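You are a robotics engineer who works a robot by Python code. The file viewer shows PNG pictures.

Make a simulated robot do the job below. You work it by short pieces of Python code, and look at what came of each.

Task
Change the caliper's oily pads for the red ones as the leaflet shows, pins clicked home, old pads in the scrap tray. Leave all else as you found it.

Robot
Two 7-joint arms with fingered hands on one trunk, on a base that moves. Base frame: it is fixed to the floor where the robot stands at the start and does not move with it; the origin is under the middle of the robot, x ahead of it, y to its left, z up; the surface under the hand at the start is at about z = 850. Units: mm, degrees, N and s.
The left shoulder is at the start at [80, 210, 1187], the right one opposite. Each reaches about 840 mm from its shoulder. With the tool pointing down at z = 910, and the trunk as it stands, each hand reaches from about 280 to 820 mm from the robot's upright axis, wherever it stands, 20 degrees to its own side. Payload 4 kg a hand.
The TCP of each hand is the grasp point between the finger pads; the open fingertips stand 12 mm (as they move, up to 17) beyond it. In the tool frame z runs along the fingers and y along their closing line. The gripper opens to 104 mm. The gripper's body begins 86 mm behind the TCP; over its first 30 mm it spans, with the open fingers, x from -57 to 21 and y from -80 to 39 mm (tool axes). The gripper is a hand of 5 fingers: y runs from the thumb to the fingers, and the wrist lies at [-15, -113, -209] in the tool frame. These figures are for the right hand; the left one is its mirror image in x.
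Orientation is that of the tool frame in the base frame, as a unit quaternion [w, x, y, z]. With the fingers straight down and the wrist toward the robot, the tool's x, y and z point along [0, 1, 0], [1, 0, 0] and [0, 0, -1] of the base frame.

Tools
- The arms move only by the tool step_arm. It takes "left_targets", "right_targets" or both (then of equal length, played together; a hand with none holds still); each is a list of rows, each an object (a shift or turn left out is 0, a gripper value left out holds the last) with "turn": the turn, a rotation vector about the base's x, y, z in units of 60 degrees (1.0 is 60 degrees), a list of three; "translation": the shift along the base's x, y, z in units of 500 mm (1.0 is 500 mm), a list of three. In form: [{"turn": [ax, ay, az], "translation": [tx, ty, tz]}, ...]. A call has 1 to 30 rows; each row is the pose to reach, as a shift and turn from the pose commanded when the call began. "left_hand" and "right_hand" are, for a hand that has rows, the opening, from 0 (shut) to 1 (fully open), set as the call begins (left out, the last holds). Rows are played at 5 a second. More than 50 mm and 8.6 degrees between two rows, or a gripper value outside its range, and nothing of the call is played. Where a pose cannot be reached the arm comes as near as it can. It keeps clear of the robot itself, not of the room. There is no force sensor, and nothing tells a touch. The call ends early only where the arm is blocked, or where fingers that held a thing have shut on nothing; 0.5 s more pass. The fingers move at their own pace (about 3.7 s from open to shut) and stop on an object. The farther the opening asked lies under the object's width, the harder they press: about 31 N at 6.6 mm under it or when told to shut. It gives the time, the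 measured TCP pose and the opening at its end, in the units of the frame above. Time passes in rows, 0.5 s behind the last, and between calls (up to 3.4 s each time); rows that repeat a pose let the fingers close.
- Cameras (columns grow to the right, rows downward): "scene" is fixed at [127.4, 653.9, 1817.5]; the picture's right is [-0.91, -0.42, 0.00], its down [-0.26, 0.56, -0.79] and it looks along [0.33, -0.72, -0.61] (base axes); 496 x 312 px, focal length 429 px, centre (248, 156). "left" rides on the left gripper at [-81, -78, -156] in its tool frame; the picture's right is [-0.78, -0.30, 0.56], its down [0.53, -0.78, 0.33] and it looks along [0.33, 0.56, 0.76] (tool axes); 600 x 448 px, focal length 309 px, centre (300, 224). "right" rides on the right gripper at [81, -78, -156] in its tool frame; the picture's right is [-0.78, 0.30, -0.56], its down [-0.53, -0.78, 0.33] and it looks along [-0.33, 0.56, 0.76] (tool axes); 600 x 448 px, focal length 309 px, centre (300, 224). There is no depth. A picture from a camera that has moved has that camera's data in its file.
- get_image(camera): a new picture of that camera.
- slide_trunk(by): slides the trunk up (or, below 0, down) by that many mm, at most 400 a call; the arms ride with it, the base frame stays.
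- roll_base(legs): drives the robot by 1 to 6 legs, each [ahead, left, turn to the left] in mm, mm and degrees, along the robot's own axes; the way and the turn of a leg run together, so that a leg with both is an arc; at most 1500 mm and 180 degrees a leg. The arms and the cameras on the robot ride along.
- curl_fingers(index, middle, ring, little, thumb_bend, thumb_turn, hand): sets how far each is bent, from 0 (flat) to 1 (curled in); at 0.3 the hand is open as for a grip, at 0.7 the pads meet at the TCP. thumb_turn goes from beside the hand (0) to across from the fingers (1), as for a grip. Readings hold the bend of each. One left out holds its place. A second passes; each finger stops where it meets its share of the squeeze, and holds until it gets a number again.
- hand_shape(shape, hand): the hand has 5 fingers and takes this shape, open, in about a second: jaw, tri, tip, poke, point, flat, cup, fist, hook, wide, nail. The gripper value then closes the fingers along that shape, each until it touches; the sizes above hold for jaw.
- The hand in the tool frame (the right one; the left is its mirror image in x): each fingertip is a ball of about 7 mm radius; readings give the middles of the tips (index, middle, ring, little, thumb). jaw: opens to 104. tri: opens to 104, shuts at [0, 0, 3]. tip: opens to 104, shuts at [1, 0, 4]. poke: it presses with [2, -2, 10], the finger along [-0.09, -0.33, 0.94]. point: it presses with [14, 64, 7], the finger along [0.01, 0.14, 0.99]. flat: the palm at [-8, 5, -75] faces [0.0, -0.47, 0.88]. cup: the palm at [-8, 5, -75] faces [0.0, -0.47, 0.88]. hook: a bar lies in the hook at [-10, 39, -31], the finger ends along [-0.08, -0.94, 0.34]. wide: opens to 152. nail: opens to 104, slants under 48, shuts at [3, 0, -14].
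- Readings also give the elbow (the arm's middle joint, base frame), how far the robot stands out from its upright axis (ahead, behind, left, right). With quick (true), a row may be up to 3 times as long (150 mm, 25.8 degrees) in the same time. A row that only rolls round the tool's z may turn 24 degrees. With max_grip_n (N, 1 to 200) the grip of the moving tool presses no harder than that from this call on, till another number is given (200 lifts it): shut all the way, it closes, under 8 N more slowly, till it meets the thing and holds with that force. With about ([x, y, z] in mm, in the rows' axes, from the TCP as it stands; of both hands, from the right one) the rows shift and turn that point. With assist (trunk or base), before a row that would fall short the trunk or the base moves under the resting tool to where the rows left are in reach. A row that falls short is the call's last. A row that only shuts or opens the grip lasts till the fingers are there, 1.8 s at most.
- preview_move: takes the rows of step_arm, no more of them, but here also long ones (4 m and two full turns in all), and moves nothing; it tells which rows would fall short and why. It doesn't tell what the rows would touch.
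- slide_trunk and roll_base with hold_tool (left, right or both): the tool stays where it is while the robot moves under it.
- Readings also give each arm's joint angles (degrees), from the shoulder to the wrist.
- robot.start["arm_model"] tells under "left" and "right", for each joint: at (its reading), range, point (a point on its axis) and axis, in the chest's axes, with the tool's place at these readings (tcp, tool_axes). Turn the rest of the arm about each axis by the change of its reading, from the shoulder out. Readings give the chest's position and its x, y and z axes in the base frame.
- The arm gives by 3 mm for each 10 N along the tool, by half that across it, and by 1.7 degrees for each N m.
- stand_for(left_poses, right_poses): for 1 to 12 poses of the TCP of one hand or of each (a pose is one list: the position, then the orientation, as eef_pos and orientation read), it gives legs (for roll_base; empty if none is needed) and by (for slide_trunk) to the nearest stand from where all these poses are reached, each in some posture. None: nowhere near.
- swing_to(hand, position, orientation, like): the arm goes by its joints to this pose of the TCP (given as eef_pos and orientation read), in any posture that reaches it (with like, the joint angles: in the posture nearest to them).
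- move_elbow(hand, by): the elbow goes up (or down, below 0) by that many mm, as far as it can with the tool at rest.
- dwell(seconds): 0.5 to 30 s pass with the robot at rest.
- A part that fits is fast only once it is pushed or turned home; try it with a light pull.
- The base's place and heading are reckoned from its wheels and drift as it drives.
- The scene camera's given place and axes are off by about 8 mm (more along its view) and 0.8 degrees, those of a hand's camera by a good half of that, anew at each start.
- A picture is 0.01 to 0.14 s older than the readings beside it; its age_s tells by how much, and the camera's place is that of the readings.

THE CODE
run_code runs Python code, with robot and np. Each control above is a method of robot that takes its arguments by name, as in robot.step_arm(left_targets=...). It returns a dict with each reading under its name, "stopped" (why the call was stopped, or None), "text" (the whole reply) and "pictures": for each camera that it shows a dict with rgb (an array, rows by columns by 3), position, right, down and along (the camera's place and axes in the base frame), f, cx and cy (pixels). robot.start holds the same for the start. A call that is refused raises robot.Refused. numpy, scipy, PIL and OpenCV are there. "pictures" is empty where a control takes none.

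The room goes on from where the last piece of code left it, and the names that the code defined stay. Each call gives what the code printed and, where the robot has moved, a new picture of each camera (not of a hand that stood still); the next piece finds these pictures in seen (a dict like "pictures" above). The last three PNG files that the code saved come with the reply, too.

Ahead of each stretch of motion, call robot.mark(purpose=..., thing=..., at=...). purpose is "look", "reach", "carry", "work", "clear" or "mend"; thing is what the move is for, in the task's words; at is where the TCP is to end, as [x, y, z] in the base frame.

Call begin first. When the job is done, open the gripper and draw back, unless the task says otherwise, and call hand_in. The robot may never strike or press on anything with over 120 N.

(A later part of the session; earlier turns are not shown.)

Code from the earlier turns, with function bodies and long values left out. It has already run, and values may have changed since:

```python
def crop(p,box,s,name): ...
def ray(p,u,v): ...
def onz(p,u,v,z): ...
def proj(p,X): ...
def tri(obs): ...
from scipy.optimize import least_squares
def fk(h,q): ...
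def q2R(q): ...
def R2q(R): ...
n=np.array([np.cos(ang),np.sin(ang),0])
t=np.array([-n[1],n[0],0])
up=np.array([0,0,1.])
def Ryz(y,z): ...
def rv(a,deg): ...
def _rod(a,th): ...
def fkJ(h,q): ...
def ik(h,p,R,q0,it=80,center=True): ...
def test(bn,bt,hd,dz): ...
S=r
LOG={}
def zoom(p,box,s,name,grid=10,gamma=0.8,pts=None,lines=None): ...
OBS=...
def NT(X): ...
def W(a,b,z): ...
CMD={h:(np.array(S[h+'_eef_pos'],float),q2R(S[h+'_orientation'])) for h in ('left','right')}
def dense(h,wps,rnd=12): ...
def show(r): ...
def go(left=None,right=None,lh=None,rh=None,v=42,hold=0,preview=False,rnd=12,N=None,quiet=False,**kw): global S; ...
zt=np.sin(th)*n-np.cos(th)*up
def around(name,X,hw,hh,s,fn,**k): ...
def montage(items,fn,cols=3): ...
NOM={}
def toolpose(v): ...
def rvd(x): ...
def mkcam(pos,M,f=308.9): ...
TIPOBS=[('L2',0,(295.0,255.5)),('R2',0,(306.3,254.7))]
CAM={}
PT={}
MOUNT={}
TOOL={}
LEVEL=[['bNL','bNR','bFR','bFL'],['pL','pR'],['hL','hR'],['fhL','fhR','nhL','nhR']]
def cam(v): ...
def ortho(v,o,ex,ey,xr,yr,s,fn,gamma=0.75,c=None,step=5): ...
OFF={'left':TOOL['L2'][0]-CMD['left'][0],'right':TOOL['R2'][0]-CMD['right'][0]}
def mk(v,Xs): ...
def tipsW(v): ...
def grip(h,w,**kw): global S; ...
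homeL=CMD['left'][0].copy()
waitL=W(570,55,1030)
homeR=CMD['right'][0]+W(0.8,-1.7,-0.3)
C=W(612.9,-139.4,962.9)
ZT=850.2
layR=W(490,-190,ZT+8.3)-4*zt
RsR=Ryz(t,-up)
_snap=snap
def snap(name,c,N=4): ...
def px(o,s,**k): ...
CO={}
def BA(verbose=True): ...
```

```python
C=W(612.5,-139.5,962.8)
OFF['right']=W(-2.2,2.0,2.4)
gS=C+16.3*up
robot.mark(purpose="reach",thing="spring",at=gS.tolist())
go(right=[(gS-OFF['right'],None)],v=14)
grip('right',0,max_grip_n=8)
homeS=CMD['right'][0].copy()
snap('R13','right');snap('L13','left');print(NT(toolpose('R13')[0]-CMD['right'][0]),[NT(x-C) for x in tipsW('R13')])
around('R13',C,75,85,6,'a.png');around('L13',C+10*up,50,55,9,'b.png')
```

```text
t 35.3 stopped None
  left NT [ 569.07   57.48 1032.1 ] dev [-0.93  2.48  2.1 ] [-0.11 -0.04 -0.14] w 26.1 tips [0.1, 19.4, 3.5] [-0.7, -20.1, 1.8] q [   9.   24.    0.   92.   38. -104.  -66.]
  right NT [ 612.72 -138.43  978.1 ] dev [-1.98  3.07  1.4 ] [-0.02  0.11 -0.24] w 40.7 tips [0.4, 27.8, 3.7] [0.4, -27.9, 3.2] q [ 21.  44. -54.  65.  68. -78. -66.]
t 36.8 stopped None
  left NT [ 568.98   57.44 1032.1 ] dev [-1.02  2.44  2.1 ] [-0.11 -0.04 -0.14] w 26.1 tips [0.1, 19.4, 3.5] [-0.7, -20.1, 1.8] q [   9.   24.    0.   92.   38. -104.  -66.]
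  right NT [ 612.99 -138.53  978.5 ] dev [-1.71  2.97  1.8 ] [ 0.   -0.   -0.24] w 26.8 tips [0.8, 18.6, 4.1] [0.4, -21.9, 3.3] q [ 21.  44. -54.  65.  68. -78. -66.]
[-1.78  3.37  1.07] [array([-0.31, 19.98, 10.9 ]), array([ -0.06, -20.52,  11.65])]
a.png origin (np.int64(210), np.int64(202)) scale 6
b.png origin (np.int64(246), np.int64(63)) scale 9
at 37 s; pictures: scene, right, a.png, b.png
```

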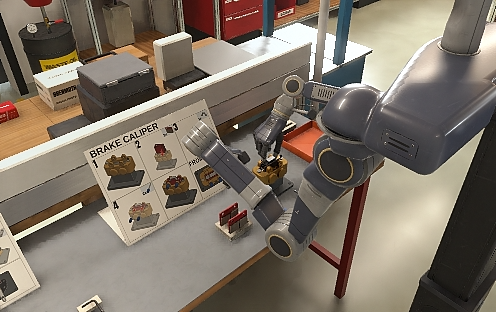

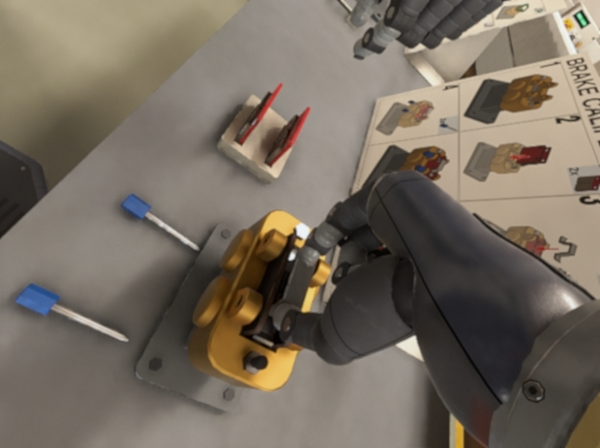

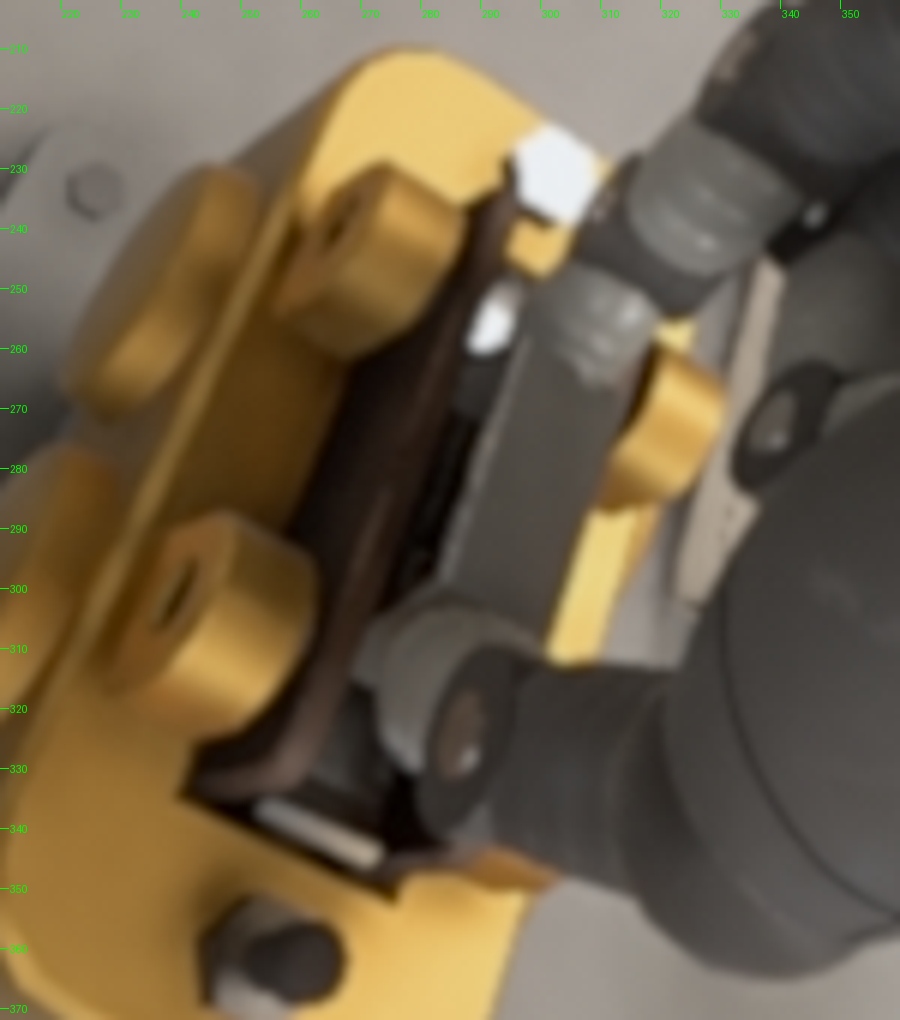

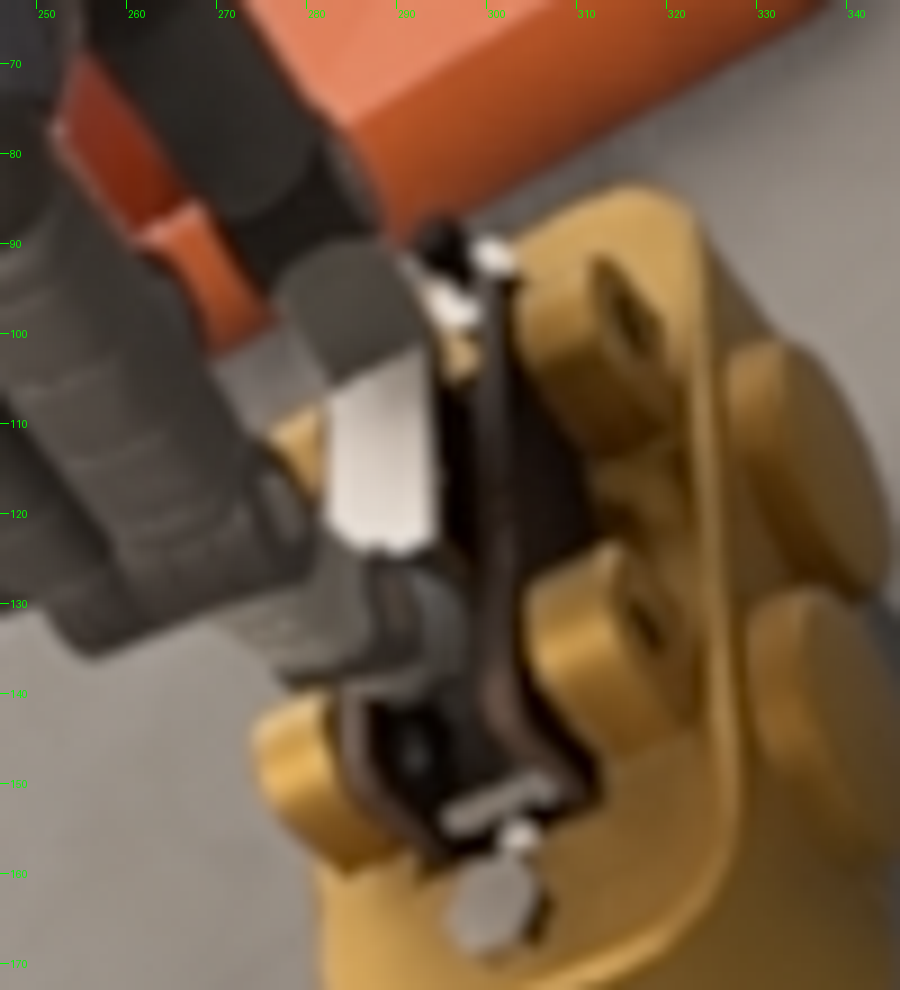

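```python
OBS['R13']=px((210,202),6,hex=(557,174),bNL=(96,190),nip=(307,960))
layS=W(565,-280,877.3)
robot.mark(purpose="carry",thing="spring",at=layS.tolist())
go(right=[(homeS+34*up,None)],v=12)
snap('R14','right');snap('L14','left')
if S['right_grip_width']>20:
    q=layS-OFF['right']
    go(right=[(np.r_[q[:2],homeS[2]+36],None),(q,None)],v=30,rnd=25)
    snap('R15','right');snap('L15','left');print(NT(toolpose('R15')[0]-CMD['right'][0]))
    montage([('R14',(285,295),75,4),('R15',(285,295),75,4),('L14',(280,100),50,6),('L15',mk('L15',layS),50,6)],'a.png',2)
```

```text
t 38.0 stopped None
  left NT [ 569.03   57.57 1032.2 ] dev [-0.97  2.57  2.2 ] [-0.11 -0.04 -0.14] w 26.1 tips [0.1, 19.4, 3.5] [-0.7, -20.1, 1.8] q [   9.   24.    0.   92.   38. -104.  -66.]
  right NT [ 613.49 -139.19 1012.6 ] dev [-1.21  2.31  1.9 ] [ 0.   -0.   -0.24] w 26.8 tips [0.8, 18.6, 4.1] [0.4, -21.9, 3.3] q [ 22.  47. -54.  68.  69. -81. -62.]
t 41.1 stopped None
  left NT [ 568.92   57.09 1032.1 ] dev [-1.08  2.09  2.1 ] [-0.11 -0.04 -0.14] w 26.1 tips [0.1, 19.4, 3.5] [-0.7, -20.1, 1.8] q [   9.   24.    0.   92.   38. -104.  -66.]
  right NT [ 564.8  -281.99  877.3 ] dev [-2.4   0.01  2.4 ] [ 0.11  0.02 -0.24] w 26.8 tips [0.1, 18.4, 3.5] [1.1, -22.2, 4.0] q [ 44.  33. -58.  60.  66. -80. -92.]
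[-2.84  0.61  2.68]
at 41 s; pictures: scene, right, a.png
```

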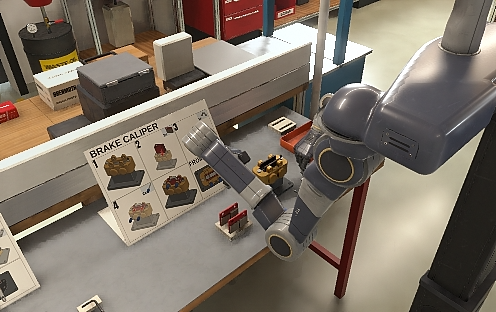

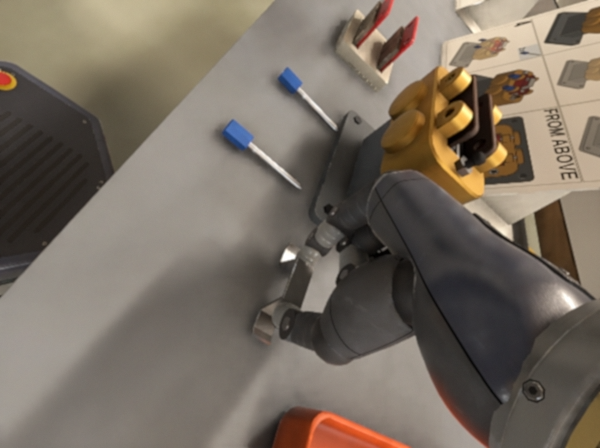

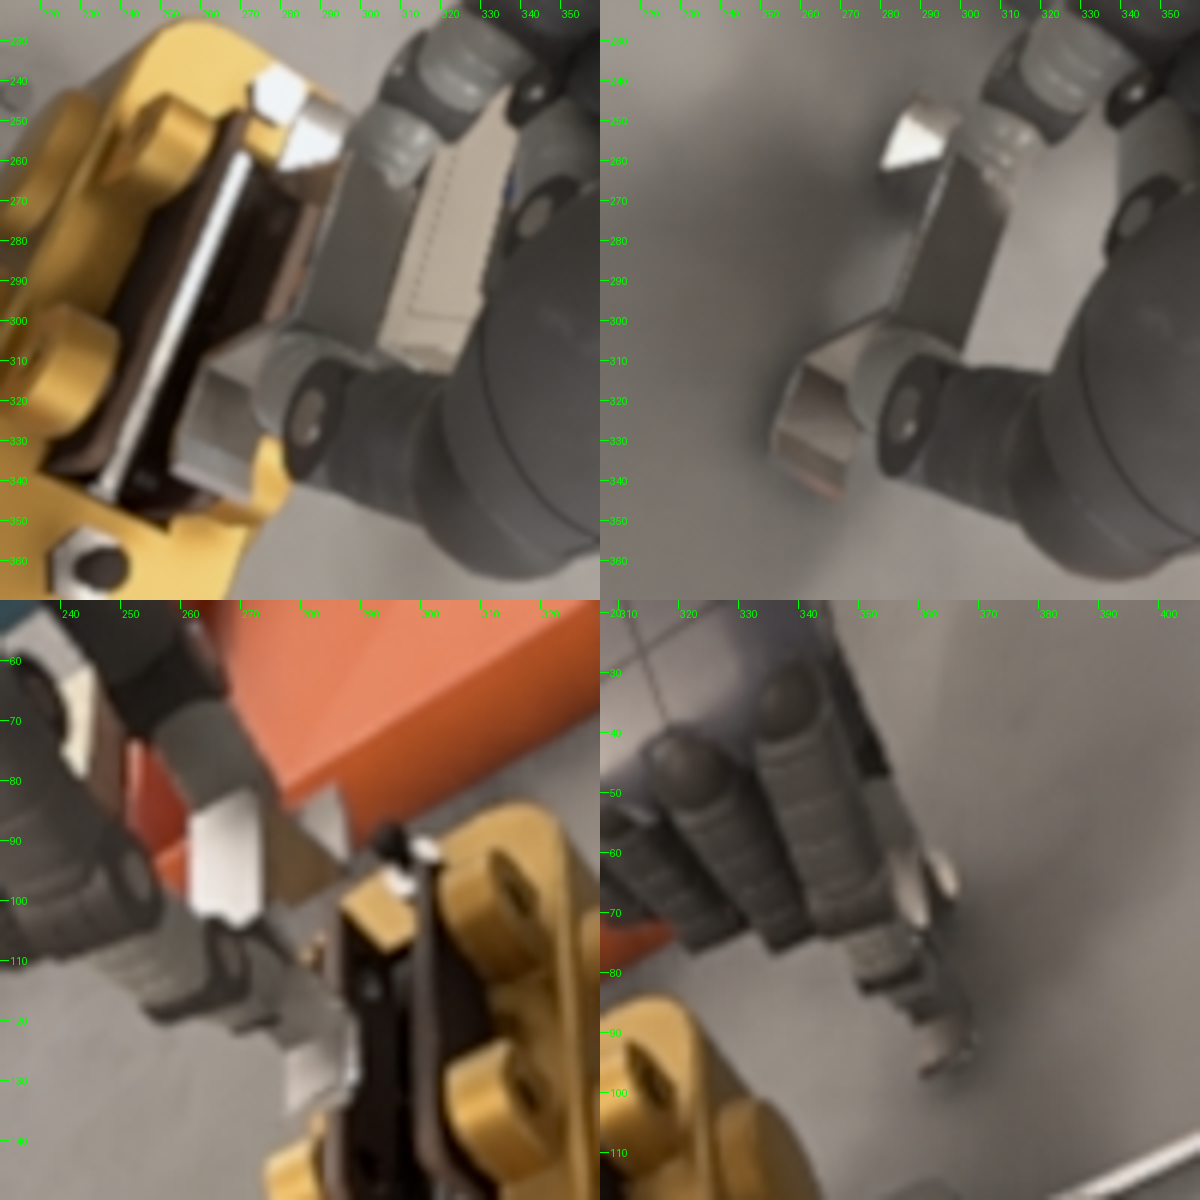

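```python
restS=CMD['right'][0].copy()
robot.mark(purpose="clear",thing="spring",at=(layS+60*up).tolist())
grip('right',42)
Rn=Ryz(n,-up)
robot.mark(purpose="reach",thing="near oily pad",at=(C-12*n+5*up).tolist())
go(right=[(restS+22*up,None)],v=25,quiet=True)
go(right=[(restS+125*up,rv(up,-25)@RsR),(C-12*n+45*up-15*t-OFF['right'],Rn),(C-12*n+28*up-OFF['right'],Rn)],rh=9,rnd=22,v=40)
snap('R16','right');snap('L16','left');print(NT(toolpose('R16')[0]-CMD['right'][0]),[NT(x-C) for x in tipsW('R16')])
around('R16',C-20*n-20*up,110,100,6,'a.png',pts=mk('R16',list(PT.values())));around('L16',C+10*up,60,60,9,'b.png',pts=mk('L16',list(PT.values())+list(tipsW('R16'))))
```

```text
t 42.6 stopped None
  left NT [ 568.88   57.18 1032.2 ] dev [-1.12  2.18  2.2 ] [-0.11 -0.04 -0.14] w 26.1 tips [0.1, 19.4, 3.5] [-0.7, -20.1, 1.8] q [   9.   24.    0.   92.   38. -104.  -66.]
  right NT [ 565.18 -281.61  877.5 ] dev [-2.02  0.39  2.6 ] [ 0.   -0.   -0.24] w 42.5 tips [-0.1, 27.9, 3.9] [0.4, -28.8, 2.9] q [ 44.  33. -58.  60.  66. -80. -92.]
t 47.4 stopped None
  left NT [ 568.86   57.72 1032.1 ] dev [-1.14  2.72  2.1 ] [-0.11 -0.04 -0.14] w 26.1 tips [0.1, 19.4, 3.5] [-0.7, -20.1, 1.8] q [   9.   24.    0.   92.   38. -104.  -66.]
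  right NT [ 601.37 -138.09  990.2 ] dev [-1.33  3.41  1.8 ] [-0.38 -0.16  0.04] w 10.5 tips [1.5, 11.3, 4.8] [-0.3, -13.1, 3.0] q [ 16.  25. -56.  93.  -4. -79.  43.]
[-0.62  3.65  2.44] [array([ 0.89,  3.13, 23.26]), array([-23.52,   1.33,  25.01])]
a.png origin (np.int64(148), np.int64(207)) scale 6
b.png origin (np.int64(236), np.int64(58)) scale 9
at 47 s; pictures: scene, right, a.png, b.png
```

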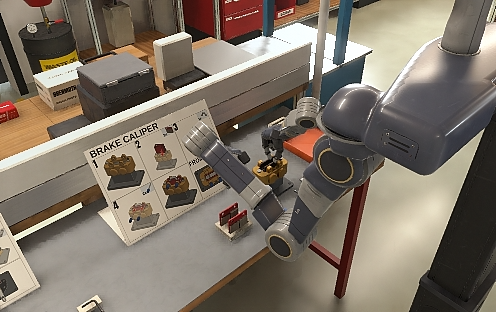

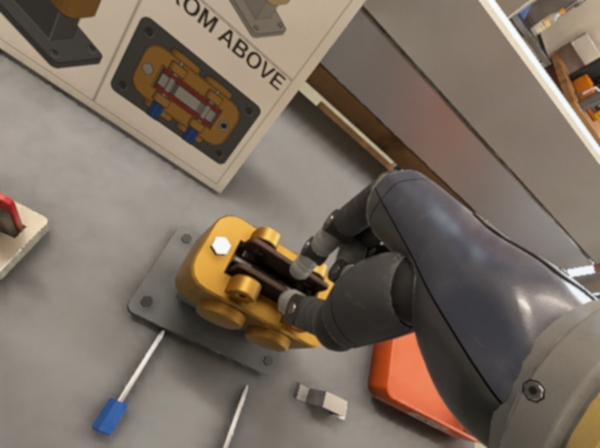

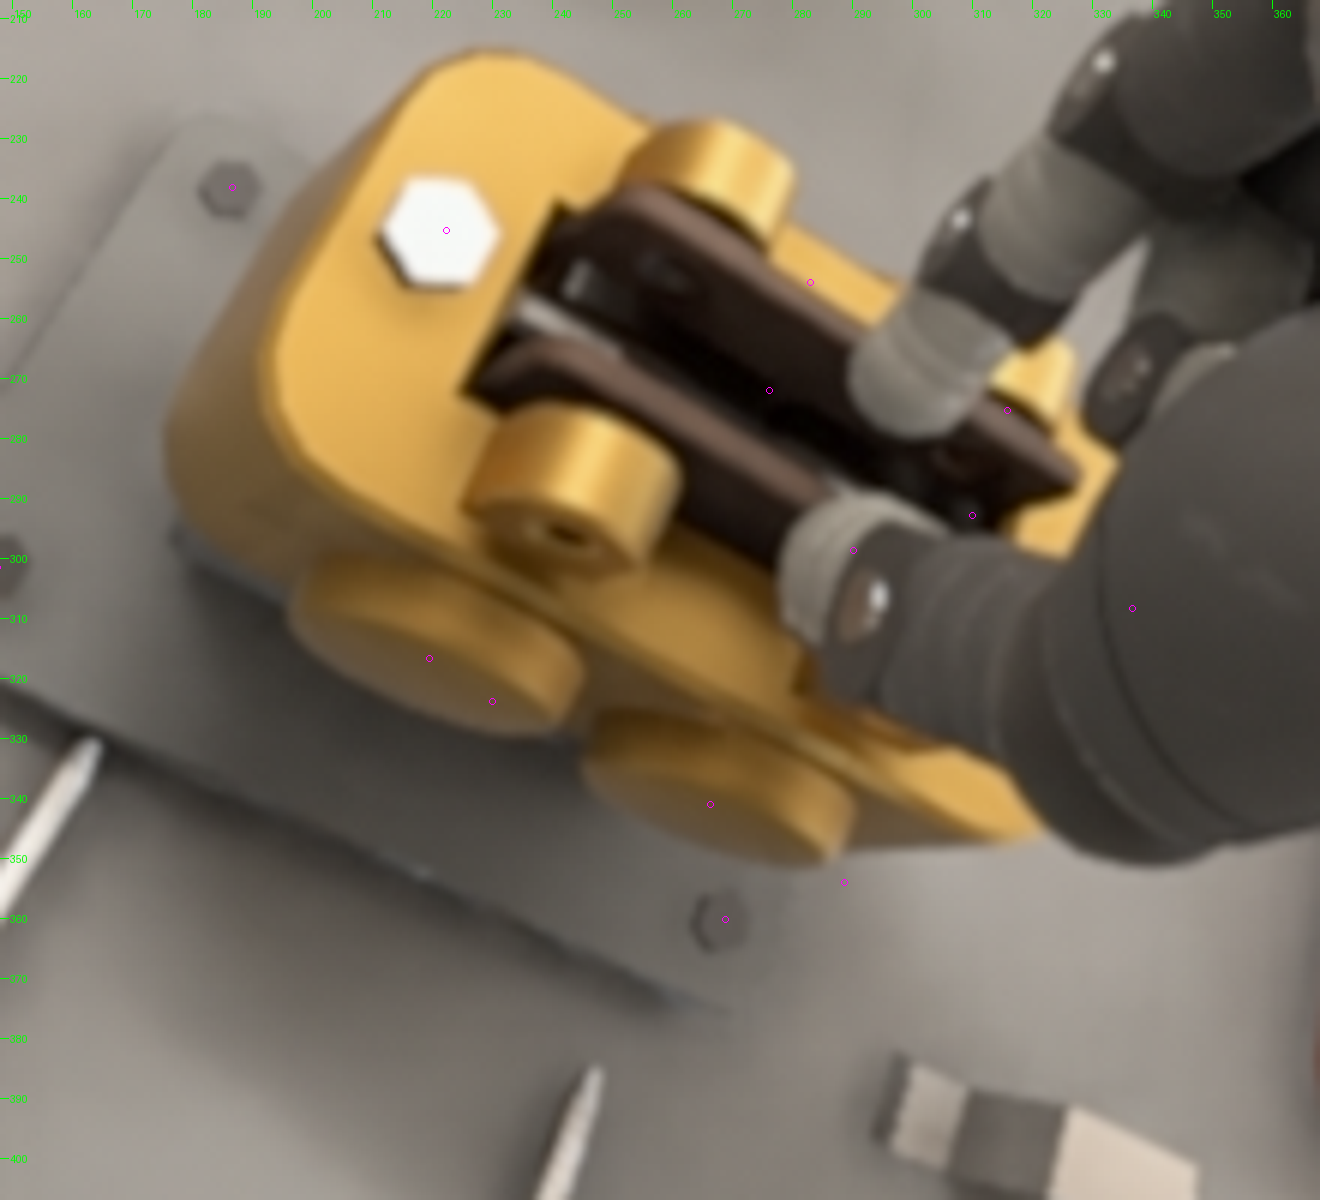

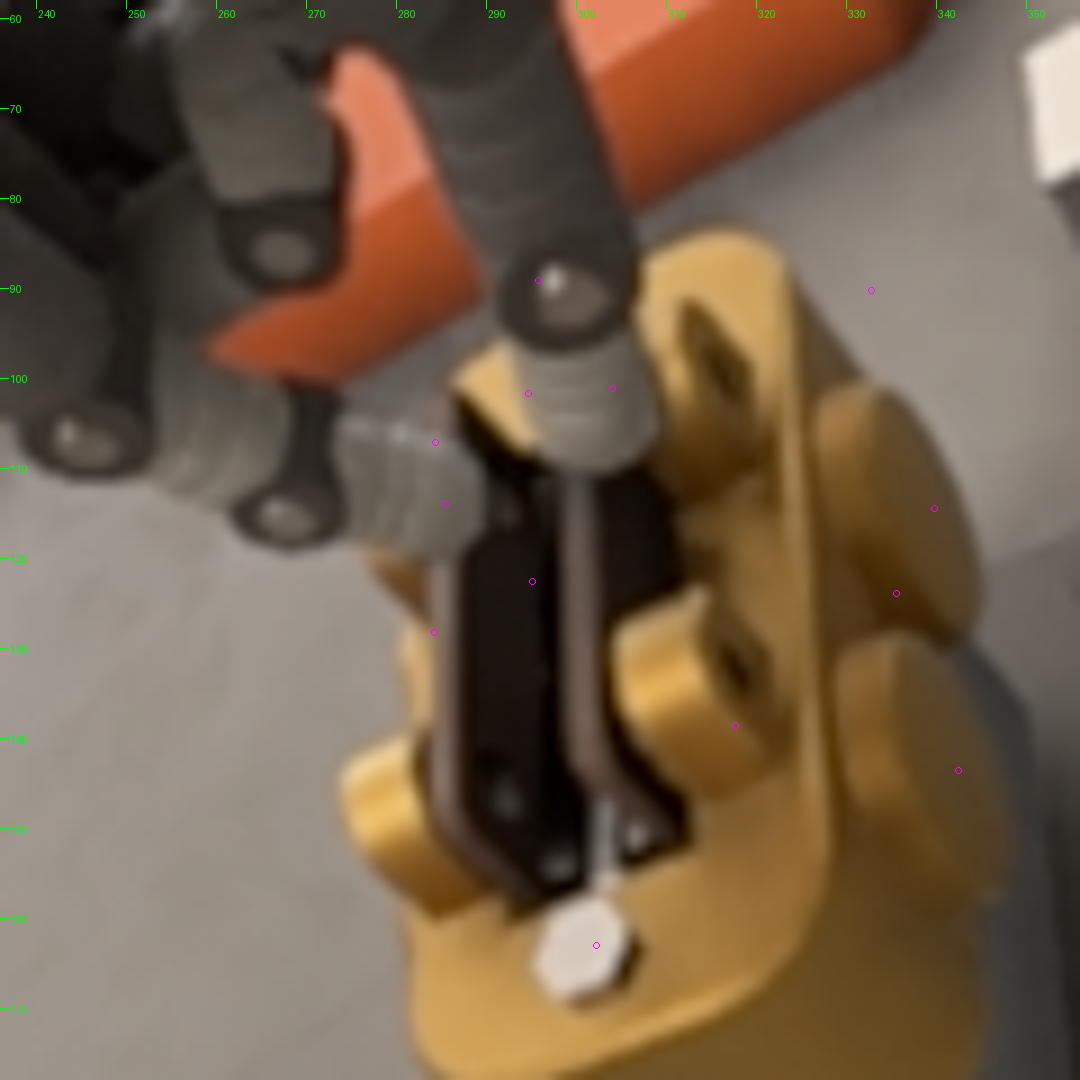

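```python
OBS['R16']=px((148,207),6,hex=(440,231),bFL=(231,188),bNR=(723,921))
OBS['L16']=px((236,58),9,hex=(583,946))
def still(v,ref):
    CAM[v]=CAM[ref];TOOL[v]=TOOL[ref]
del OBS['L16']
BA(False);still('L16','L8');still('L13','L8');still('L14','L8')
print(NT(TOOL['R16'][0]-CMD['right'][0]),[NT(x-C) for x in tipsW('R16')],mk('L16',PT['hex']),(236+583/9,58+946/9))
ortho('L16',C+1.5*t,-n,up,(-60,50),(-20,90),9,'a.png')
ortho('R16',C+7*up,-t,n,(-60,60),(-45,35),10,'b.png',gamma=0.5)
ortho('R16',C+1.5*t,-n,up,(-60,50),(-20,90),9,'c.png')
```

```text
cost 60.49128422988465 mounts [-0.2   2.39  2.19  0.25  0.3   0.59] [ 4.05 -1.   -3.4  -0.31 -0.03  0.19] off [-1.52  1.32  0.95] [-1.64  2.1   2.14]
[-0.86  2.8   2.35] [array([ 0.65,  2.28, 23.17]), array([-23.75,   0.47,  24.91])] [300.88 163.59] (300.77777777777777, 163.11111111111111)
at 47 s; pictures: a.png, b.png, c.png
```

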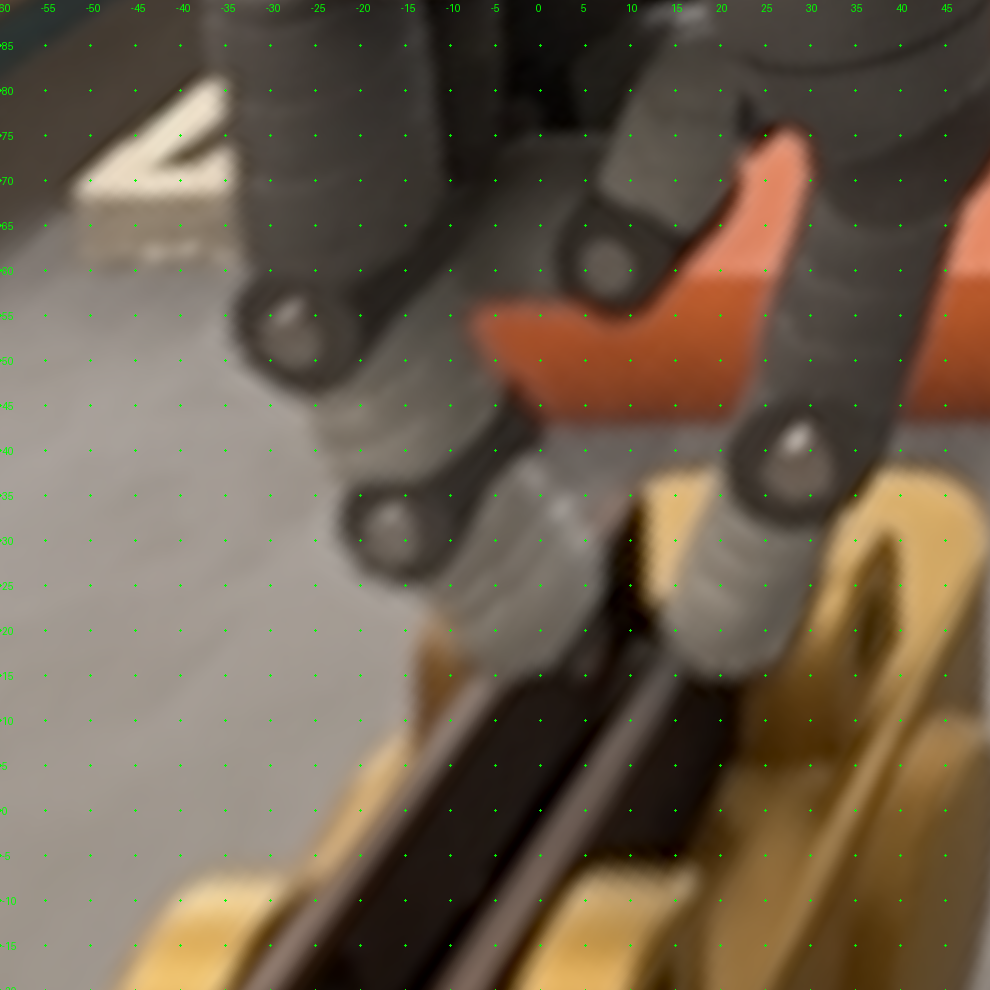

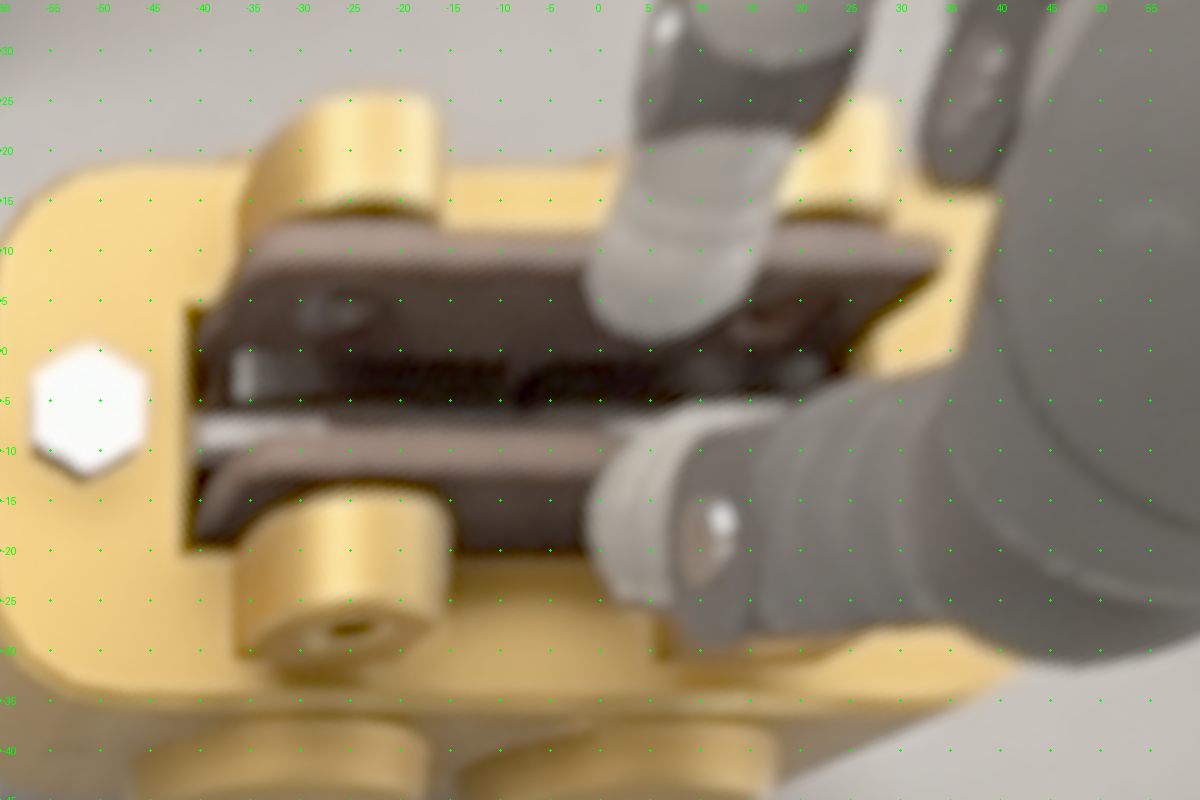

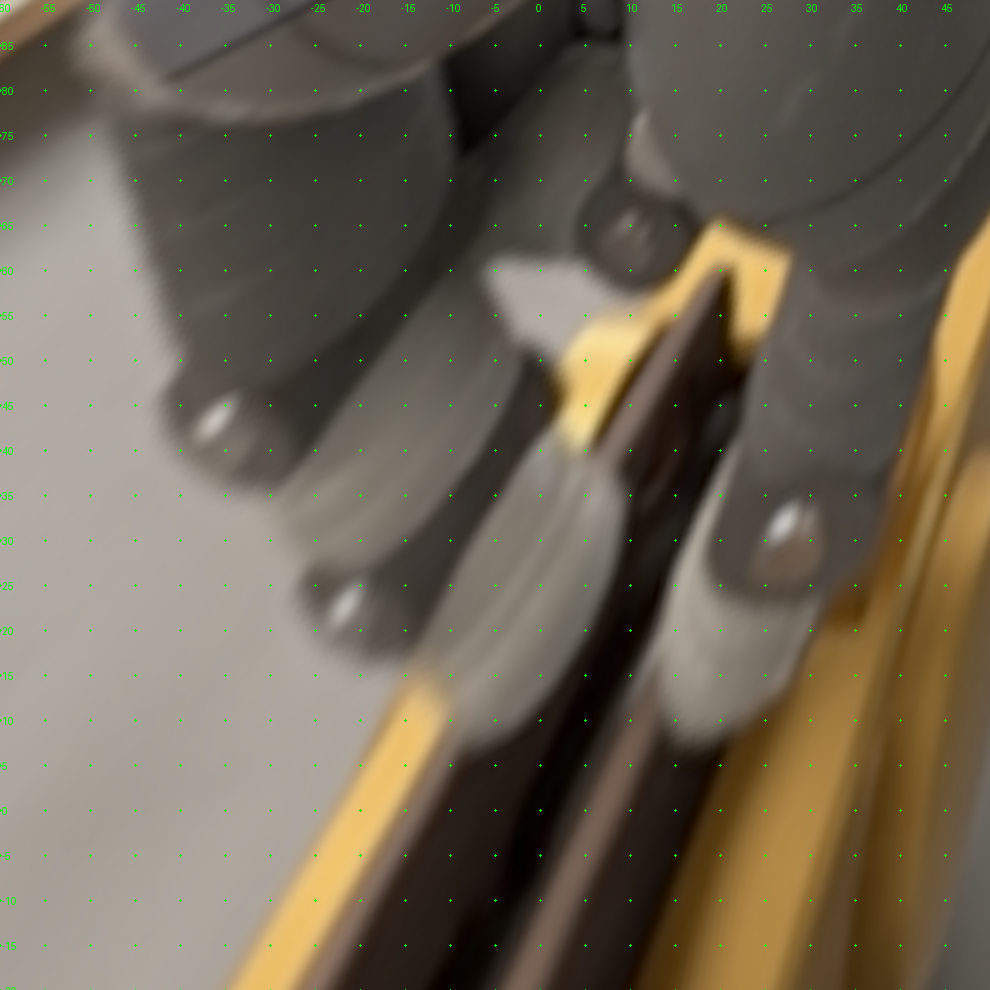

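```python
OFF['right']=W(-0.7,2.8,2.3)
p0=CMD['right'][0].copy()
gF=p0+W(22.8,-1.3,-22.3)
robot.mark(purpose="reach",thing="far oily pad",at=(gF+OFF['right']).tolist())
go(right=[(gF+20*up,rv(t,5)@Rn),(gF,None)],v=10,rnd=5)
snap('R17','right');snap('L17','left');still('L17','L8');print(NT(toolpose('R17')[0]-CMD['right'][0]),[NT(x-C) for x in tipsW('R17')])
ortho('L17',C,-n,up,(-60,50),(-40,60),9,'a.png',gamma=0.6);around('R17',C,70,60,7,'b.png',gamma=0.6)
```

```text
t 48.8 stopped None
  left NT [ 568.9    57.63 1032.1 ] dev [-1.1   2.63  2.1 ] [-0.11 -0.04 -0.14] w 26.1 tips [0.1, 19.4, 3.5] [-0.7, -20.1, 1.8] q [   9.   24.    0.   92.   38. -104.  -66.]
  right NT [ 625.49 -141.53  967.8 ] dev [-0.01  1.27  1.7 ] [-0.15 -0.23  0.11] w 10.4 tips [1.5, 11.3, 4.8] [-0.2, -11.9, 3.3] q [ 12.  31. -53.  83.   3. -77.  42.]
[0.7  0.71 1.48] [array([24.55, -1.09, -0.96]), array([ 1.56, -2.81,  2.49])]
b.png origin (np.int64(212), np.int64(240)) scale 7
at 49 s; pictures: scene, right, a.png, b.png
```

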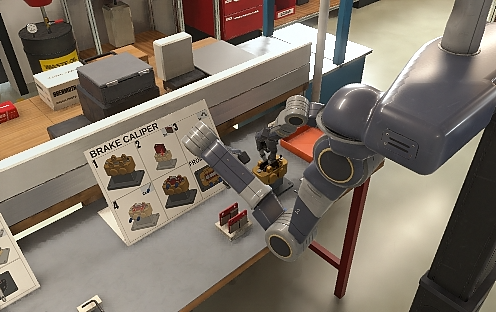

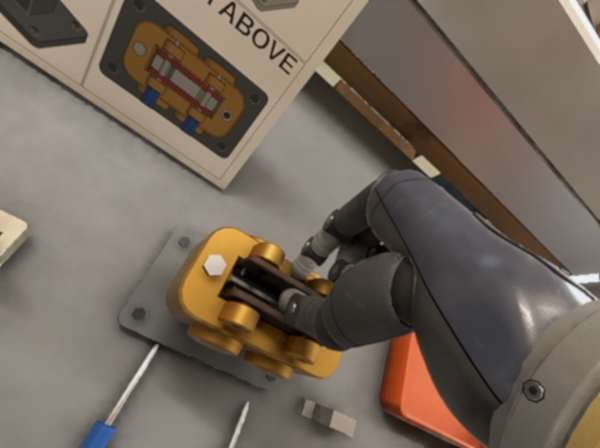

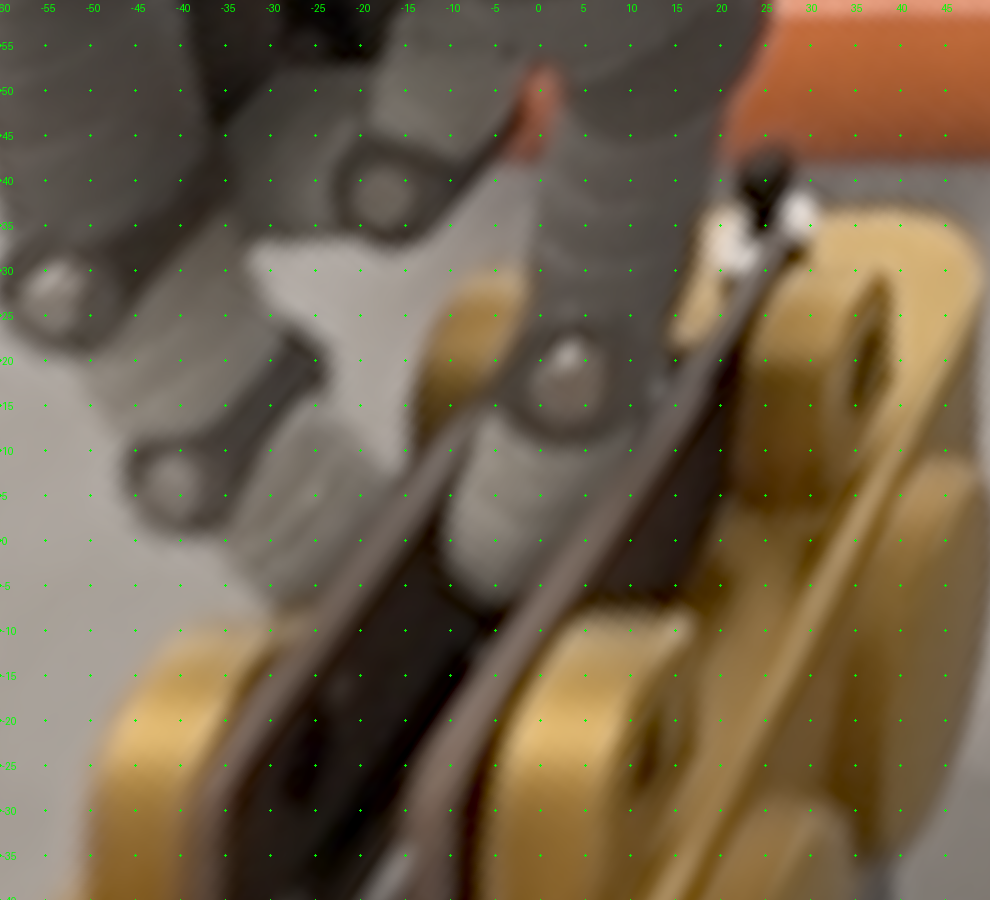

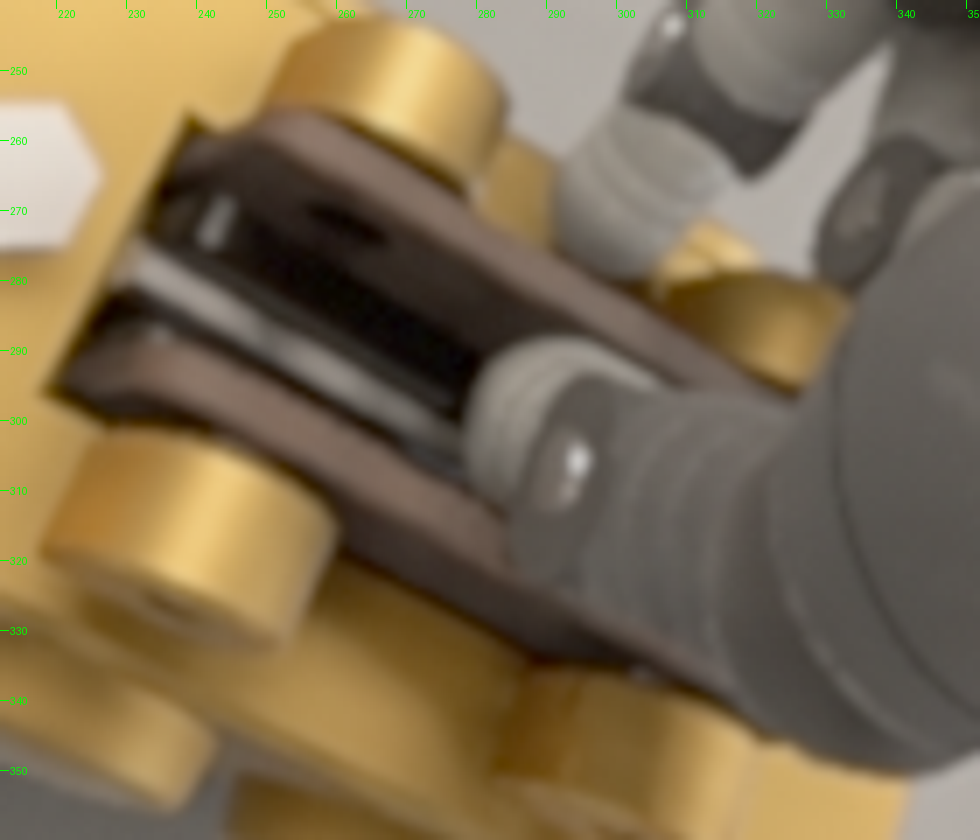

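```python
gF2=gF+W(-3,0.7,0)
robot.mark(purpose="work",thing="far oily pad",at=(gF2+70*up).tolist())
go(right=[(gF2,None)],rh=0,hold=2,max_grip_n=200)
snap('R18','right');snap('L18','left');still('L18','L8')
go(right=[(gF2+62*up,None)],v=12)
snap('R19','right');snap('L19','left');still('L19','L8')
ortho('L18',C,-n,up,(-60,50),(-40,60),6,'a.png',gamma=0.6);around('L19',C+30*up,70,70,7,'b.png',gamma=0.6);around('R19',C+30*up,90,90,5,'c.png',gamma=0.6)
```

```text
t 49.9 stopped None
  left NT [ 569.03   57.57 1032.1 ] dev [-0.97  2.57  2.1 ] [-0.11 -0.04 -0.14] w 26.1 tips [0.1, 19.4, 3.5] [-0.7, -20.1, 1.8] q [   9.   24.    0.   92.   38. -104.  -66.]
  right NT [ 622.17 -140.89  966.9 ] dev [-0.33  1.21  0.8 ] [-0.16 -0.23 -0.04] w 2.1 tips [1.7, 4.9, 2.6] [-0.2, -6.4, 1.5] q [ 12.  30. -53.  83.   3. -77.  42.]
t 51.8 stopped None
  left NT [ 568.9    57.63 1032.1 ] dev [-1.1   2.63  2.1 ] [-0.11 -0.04 -0.14] w 26.1 tips [0.1, 19.4, 3.5] [-0.7, -20.1, 1.8] q [   9.   24.    0.   92.   38. -104.  -66.]
  right NT [ 620.74 -140.1  1029.8 ] dev [-1.76  2.    1.7 ] [-0.15 -0.23  0.11] w 3.4 tips [6.1, -17.1, -9.2] [-6.3, 11.0, -5.8] q [ 11.  36. -51.  90.   7. -88.  42.]
b.png origin (np.int64(215), np.int64(37)) scale 7
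c.png origin (np.int64(175), np.int64(209)) scale 5
at 52 s; pictures: scene, right, a.png, b.png, c.png
```

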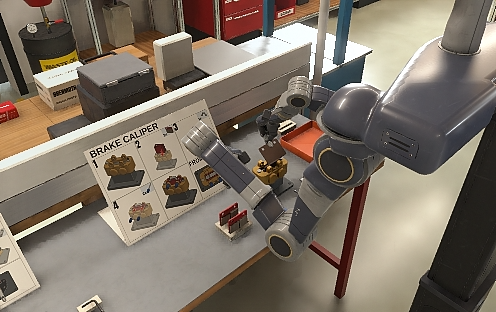

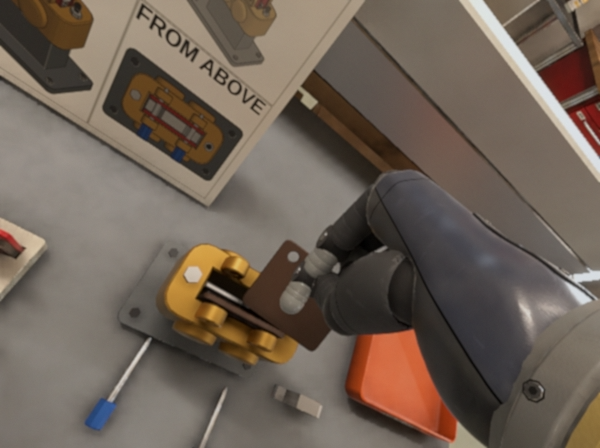

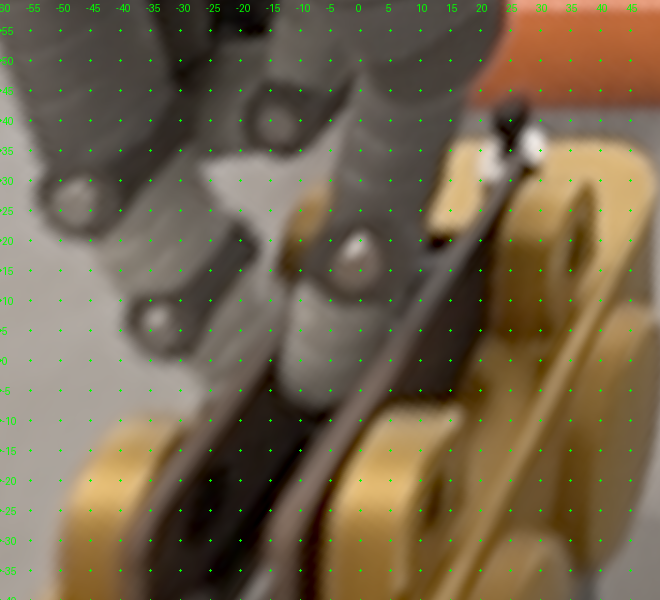

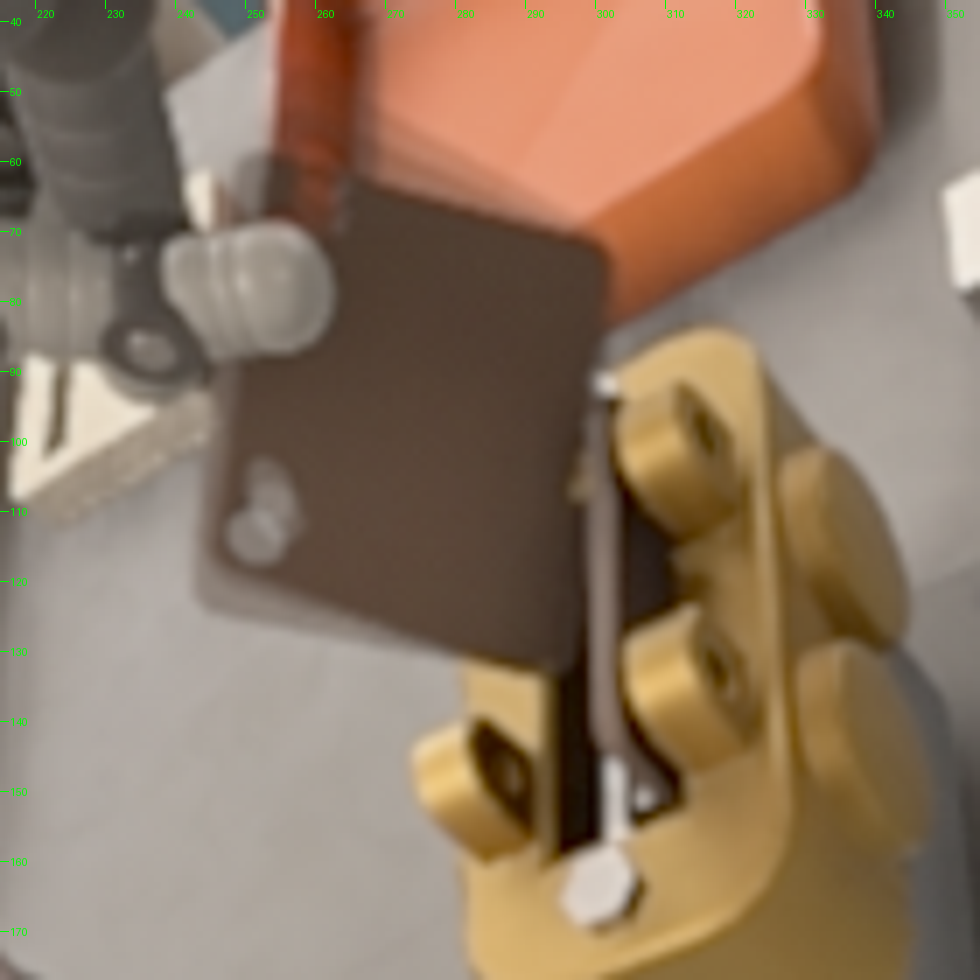

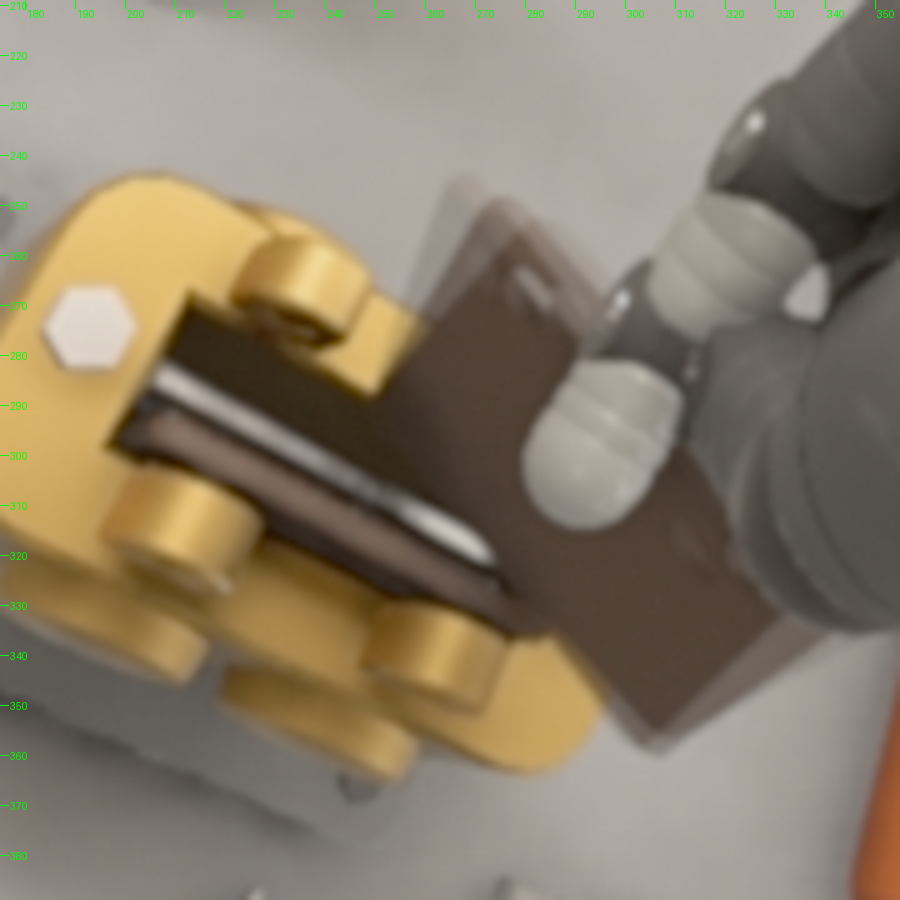

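```python
snap('R20','right',1);snap('L20','left',1);still('L20','L8');snap('S20','scene',1);print(S['text'])
around('L20',C+30*up,70,70,7,'a.png',gamma=0.6);around('R20',C+30*up,90,90,5,'b.png',gamma=0.6);zoom(LOG['S20'],(240,110,320,190),9,'c.png')
```

```text
clock: 51.8
left_eef_pos: [545.3, -172.1, 1032.1]
left_orientation: [0.001, 1.0, -0.03, 0.0]
left_grip_width: 26.1
left_shape: tip
left_bend: [0.6, 0.93, 0.95, 0.96, 0.6, 1.0]
left_fingertips: [[0.1, 19.4, 3.5], [9.1, -4.1, -47.3], [25.7, -7.2, -54.8], [35.6, -8.5, -62.0], [-0.7, -20.1, 1.8]]
left_joint angles: [9.2, 24.1, 0.0, 91.5, 37.6, -104.1, -66.2]
left_elbow: [309.4, 4.2, 1094.9]
right_eef_pos: [514.7, -374.2, 1029.8]
right_orientation: [-0.034, 0.834, 0.55, -0.024]
right_grip_width: 3.4
right_shape: tip
right_bend: [0.79, 1.0, 1.0, 1.0, 0.77, 1.0]
right_fingertips: [[6.1, -17.1, -9.2], [-9.5, -2.1, -59.0], [-25.3, -3.9, -65.9], [-37.3, -4.5, -70.8], [-6.3, 11.0, -5.8]]
right_joint angles: [11.4, 35.6, -51.4, 89.8, 6.6, -87.5, 41.7]
right_elbow: [168.2, -462.3, 1124.6]
right joints allow a turn about the tool's z of: [60.0, -150.0]
trunk travel left (down, up): [-750.0, 90.0]
robot x, y, heading: [53.1, -130.8, -23.5]
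stands out: [572.0, 270.0, 319.0, 325.0]
chest position: [54.7, -130.8, 1376.3]
chest axes: [[0.9187, -0.3951, -0.0026], [0.3951, 0.9187, -0.0001], [0.0024, -0.0009, 1.0]]
a.png origin (np.int64(215), np.int64(37)) scale 7
b.png origin (np.int64(175), np.int64(209)) scale 5
at 53 s; pictures: a.png, b.png, c.png
```

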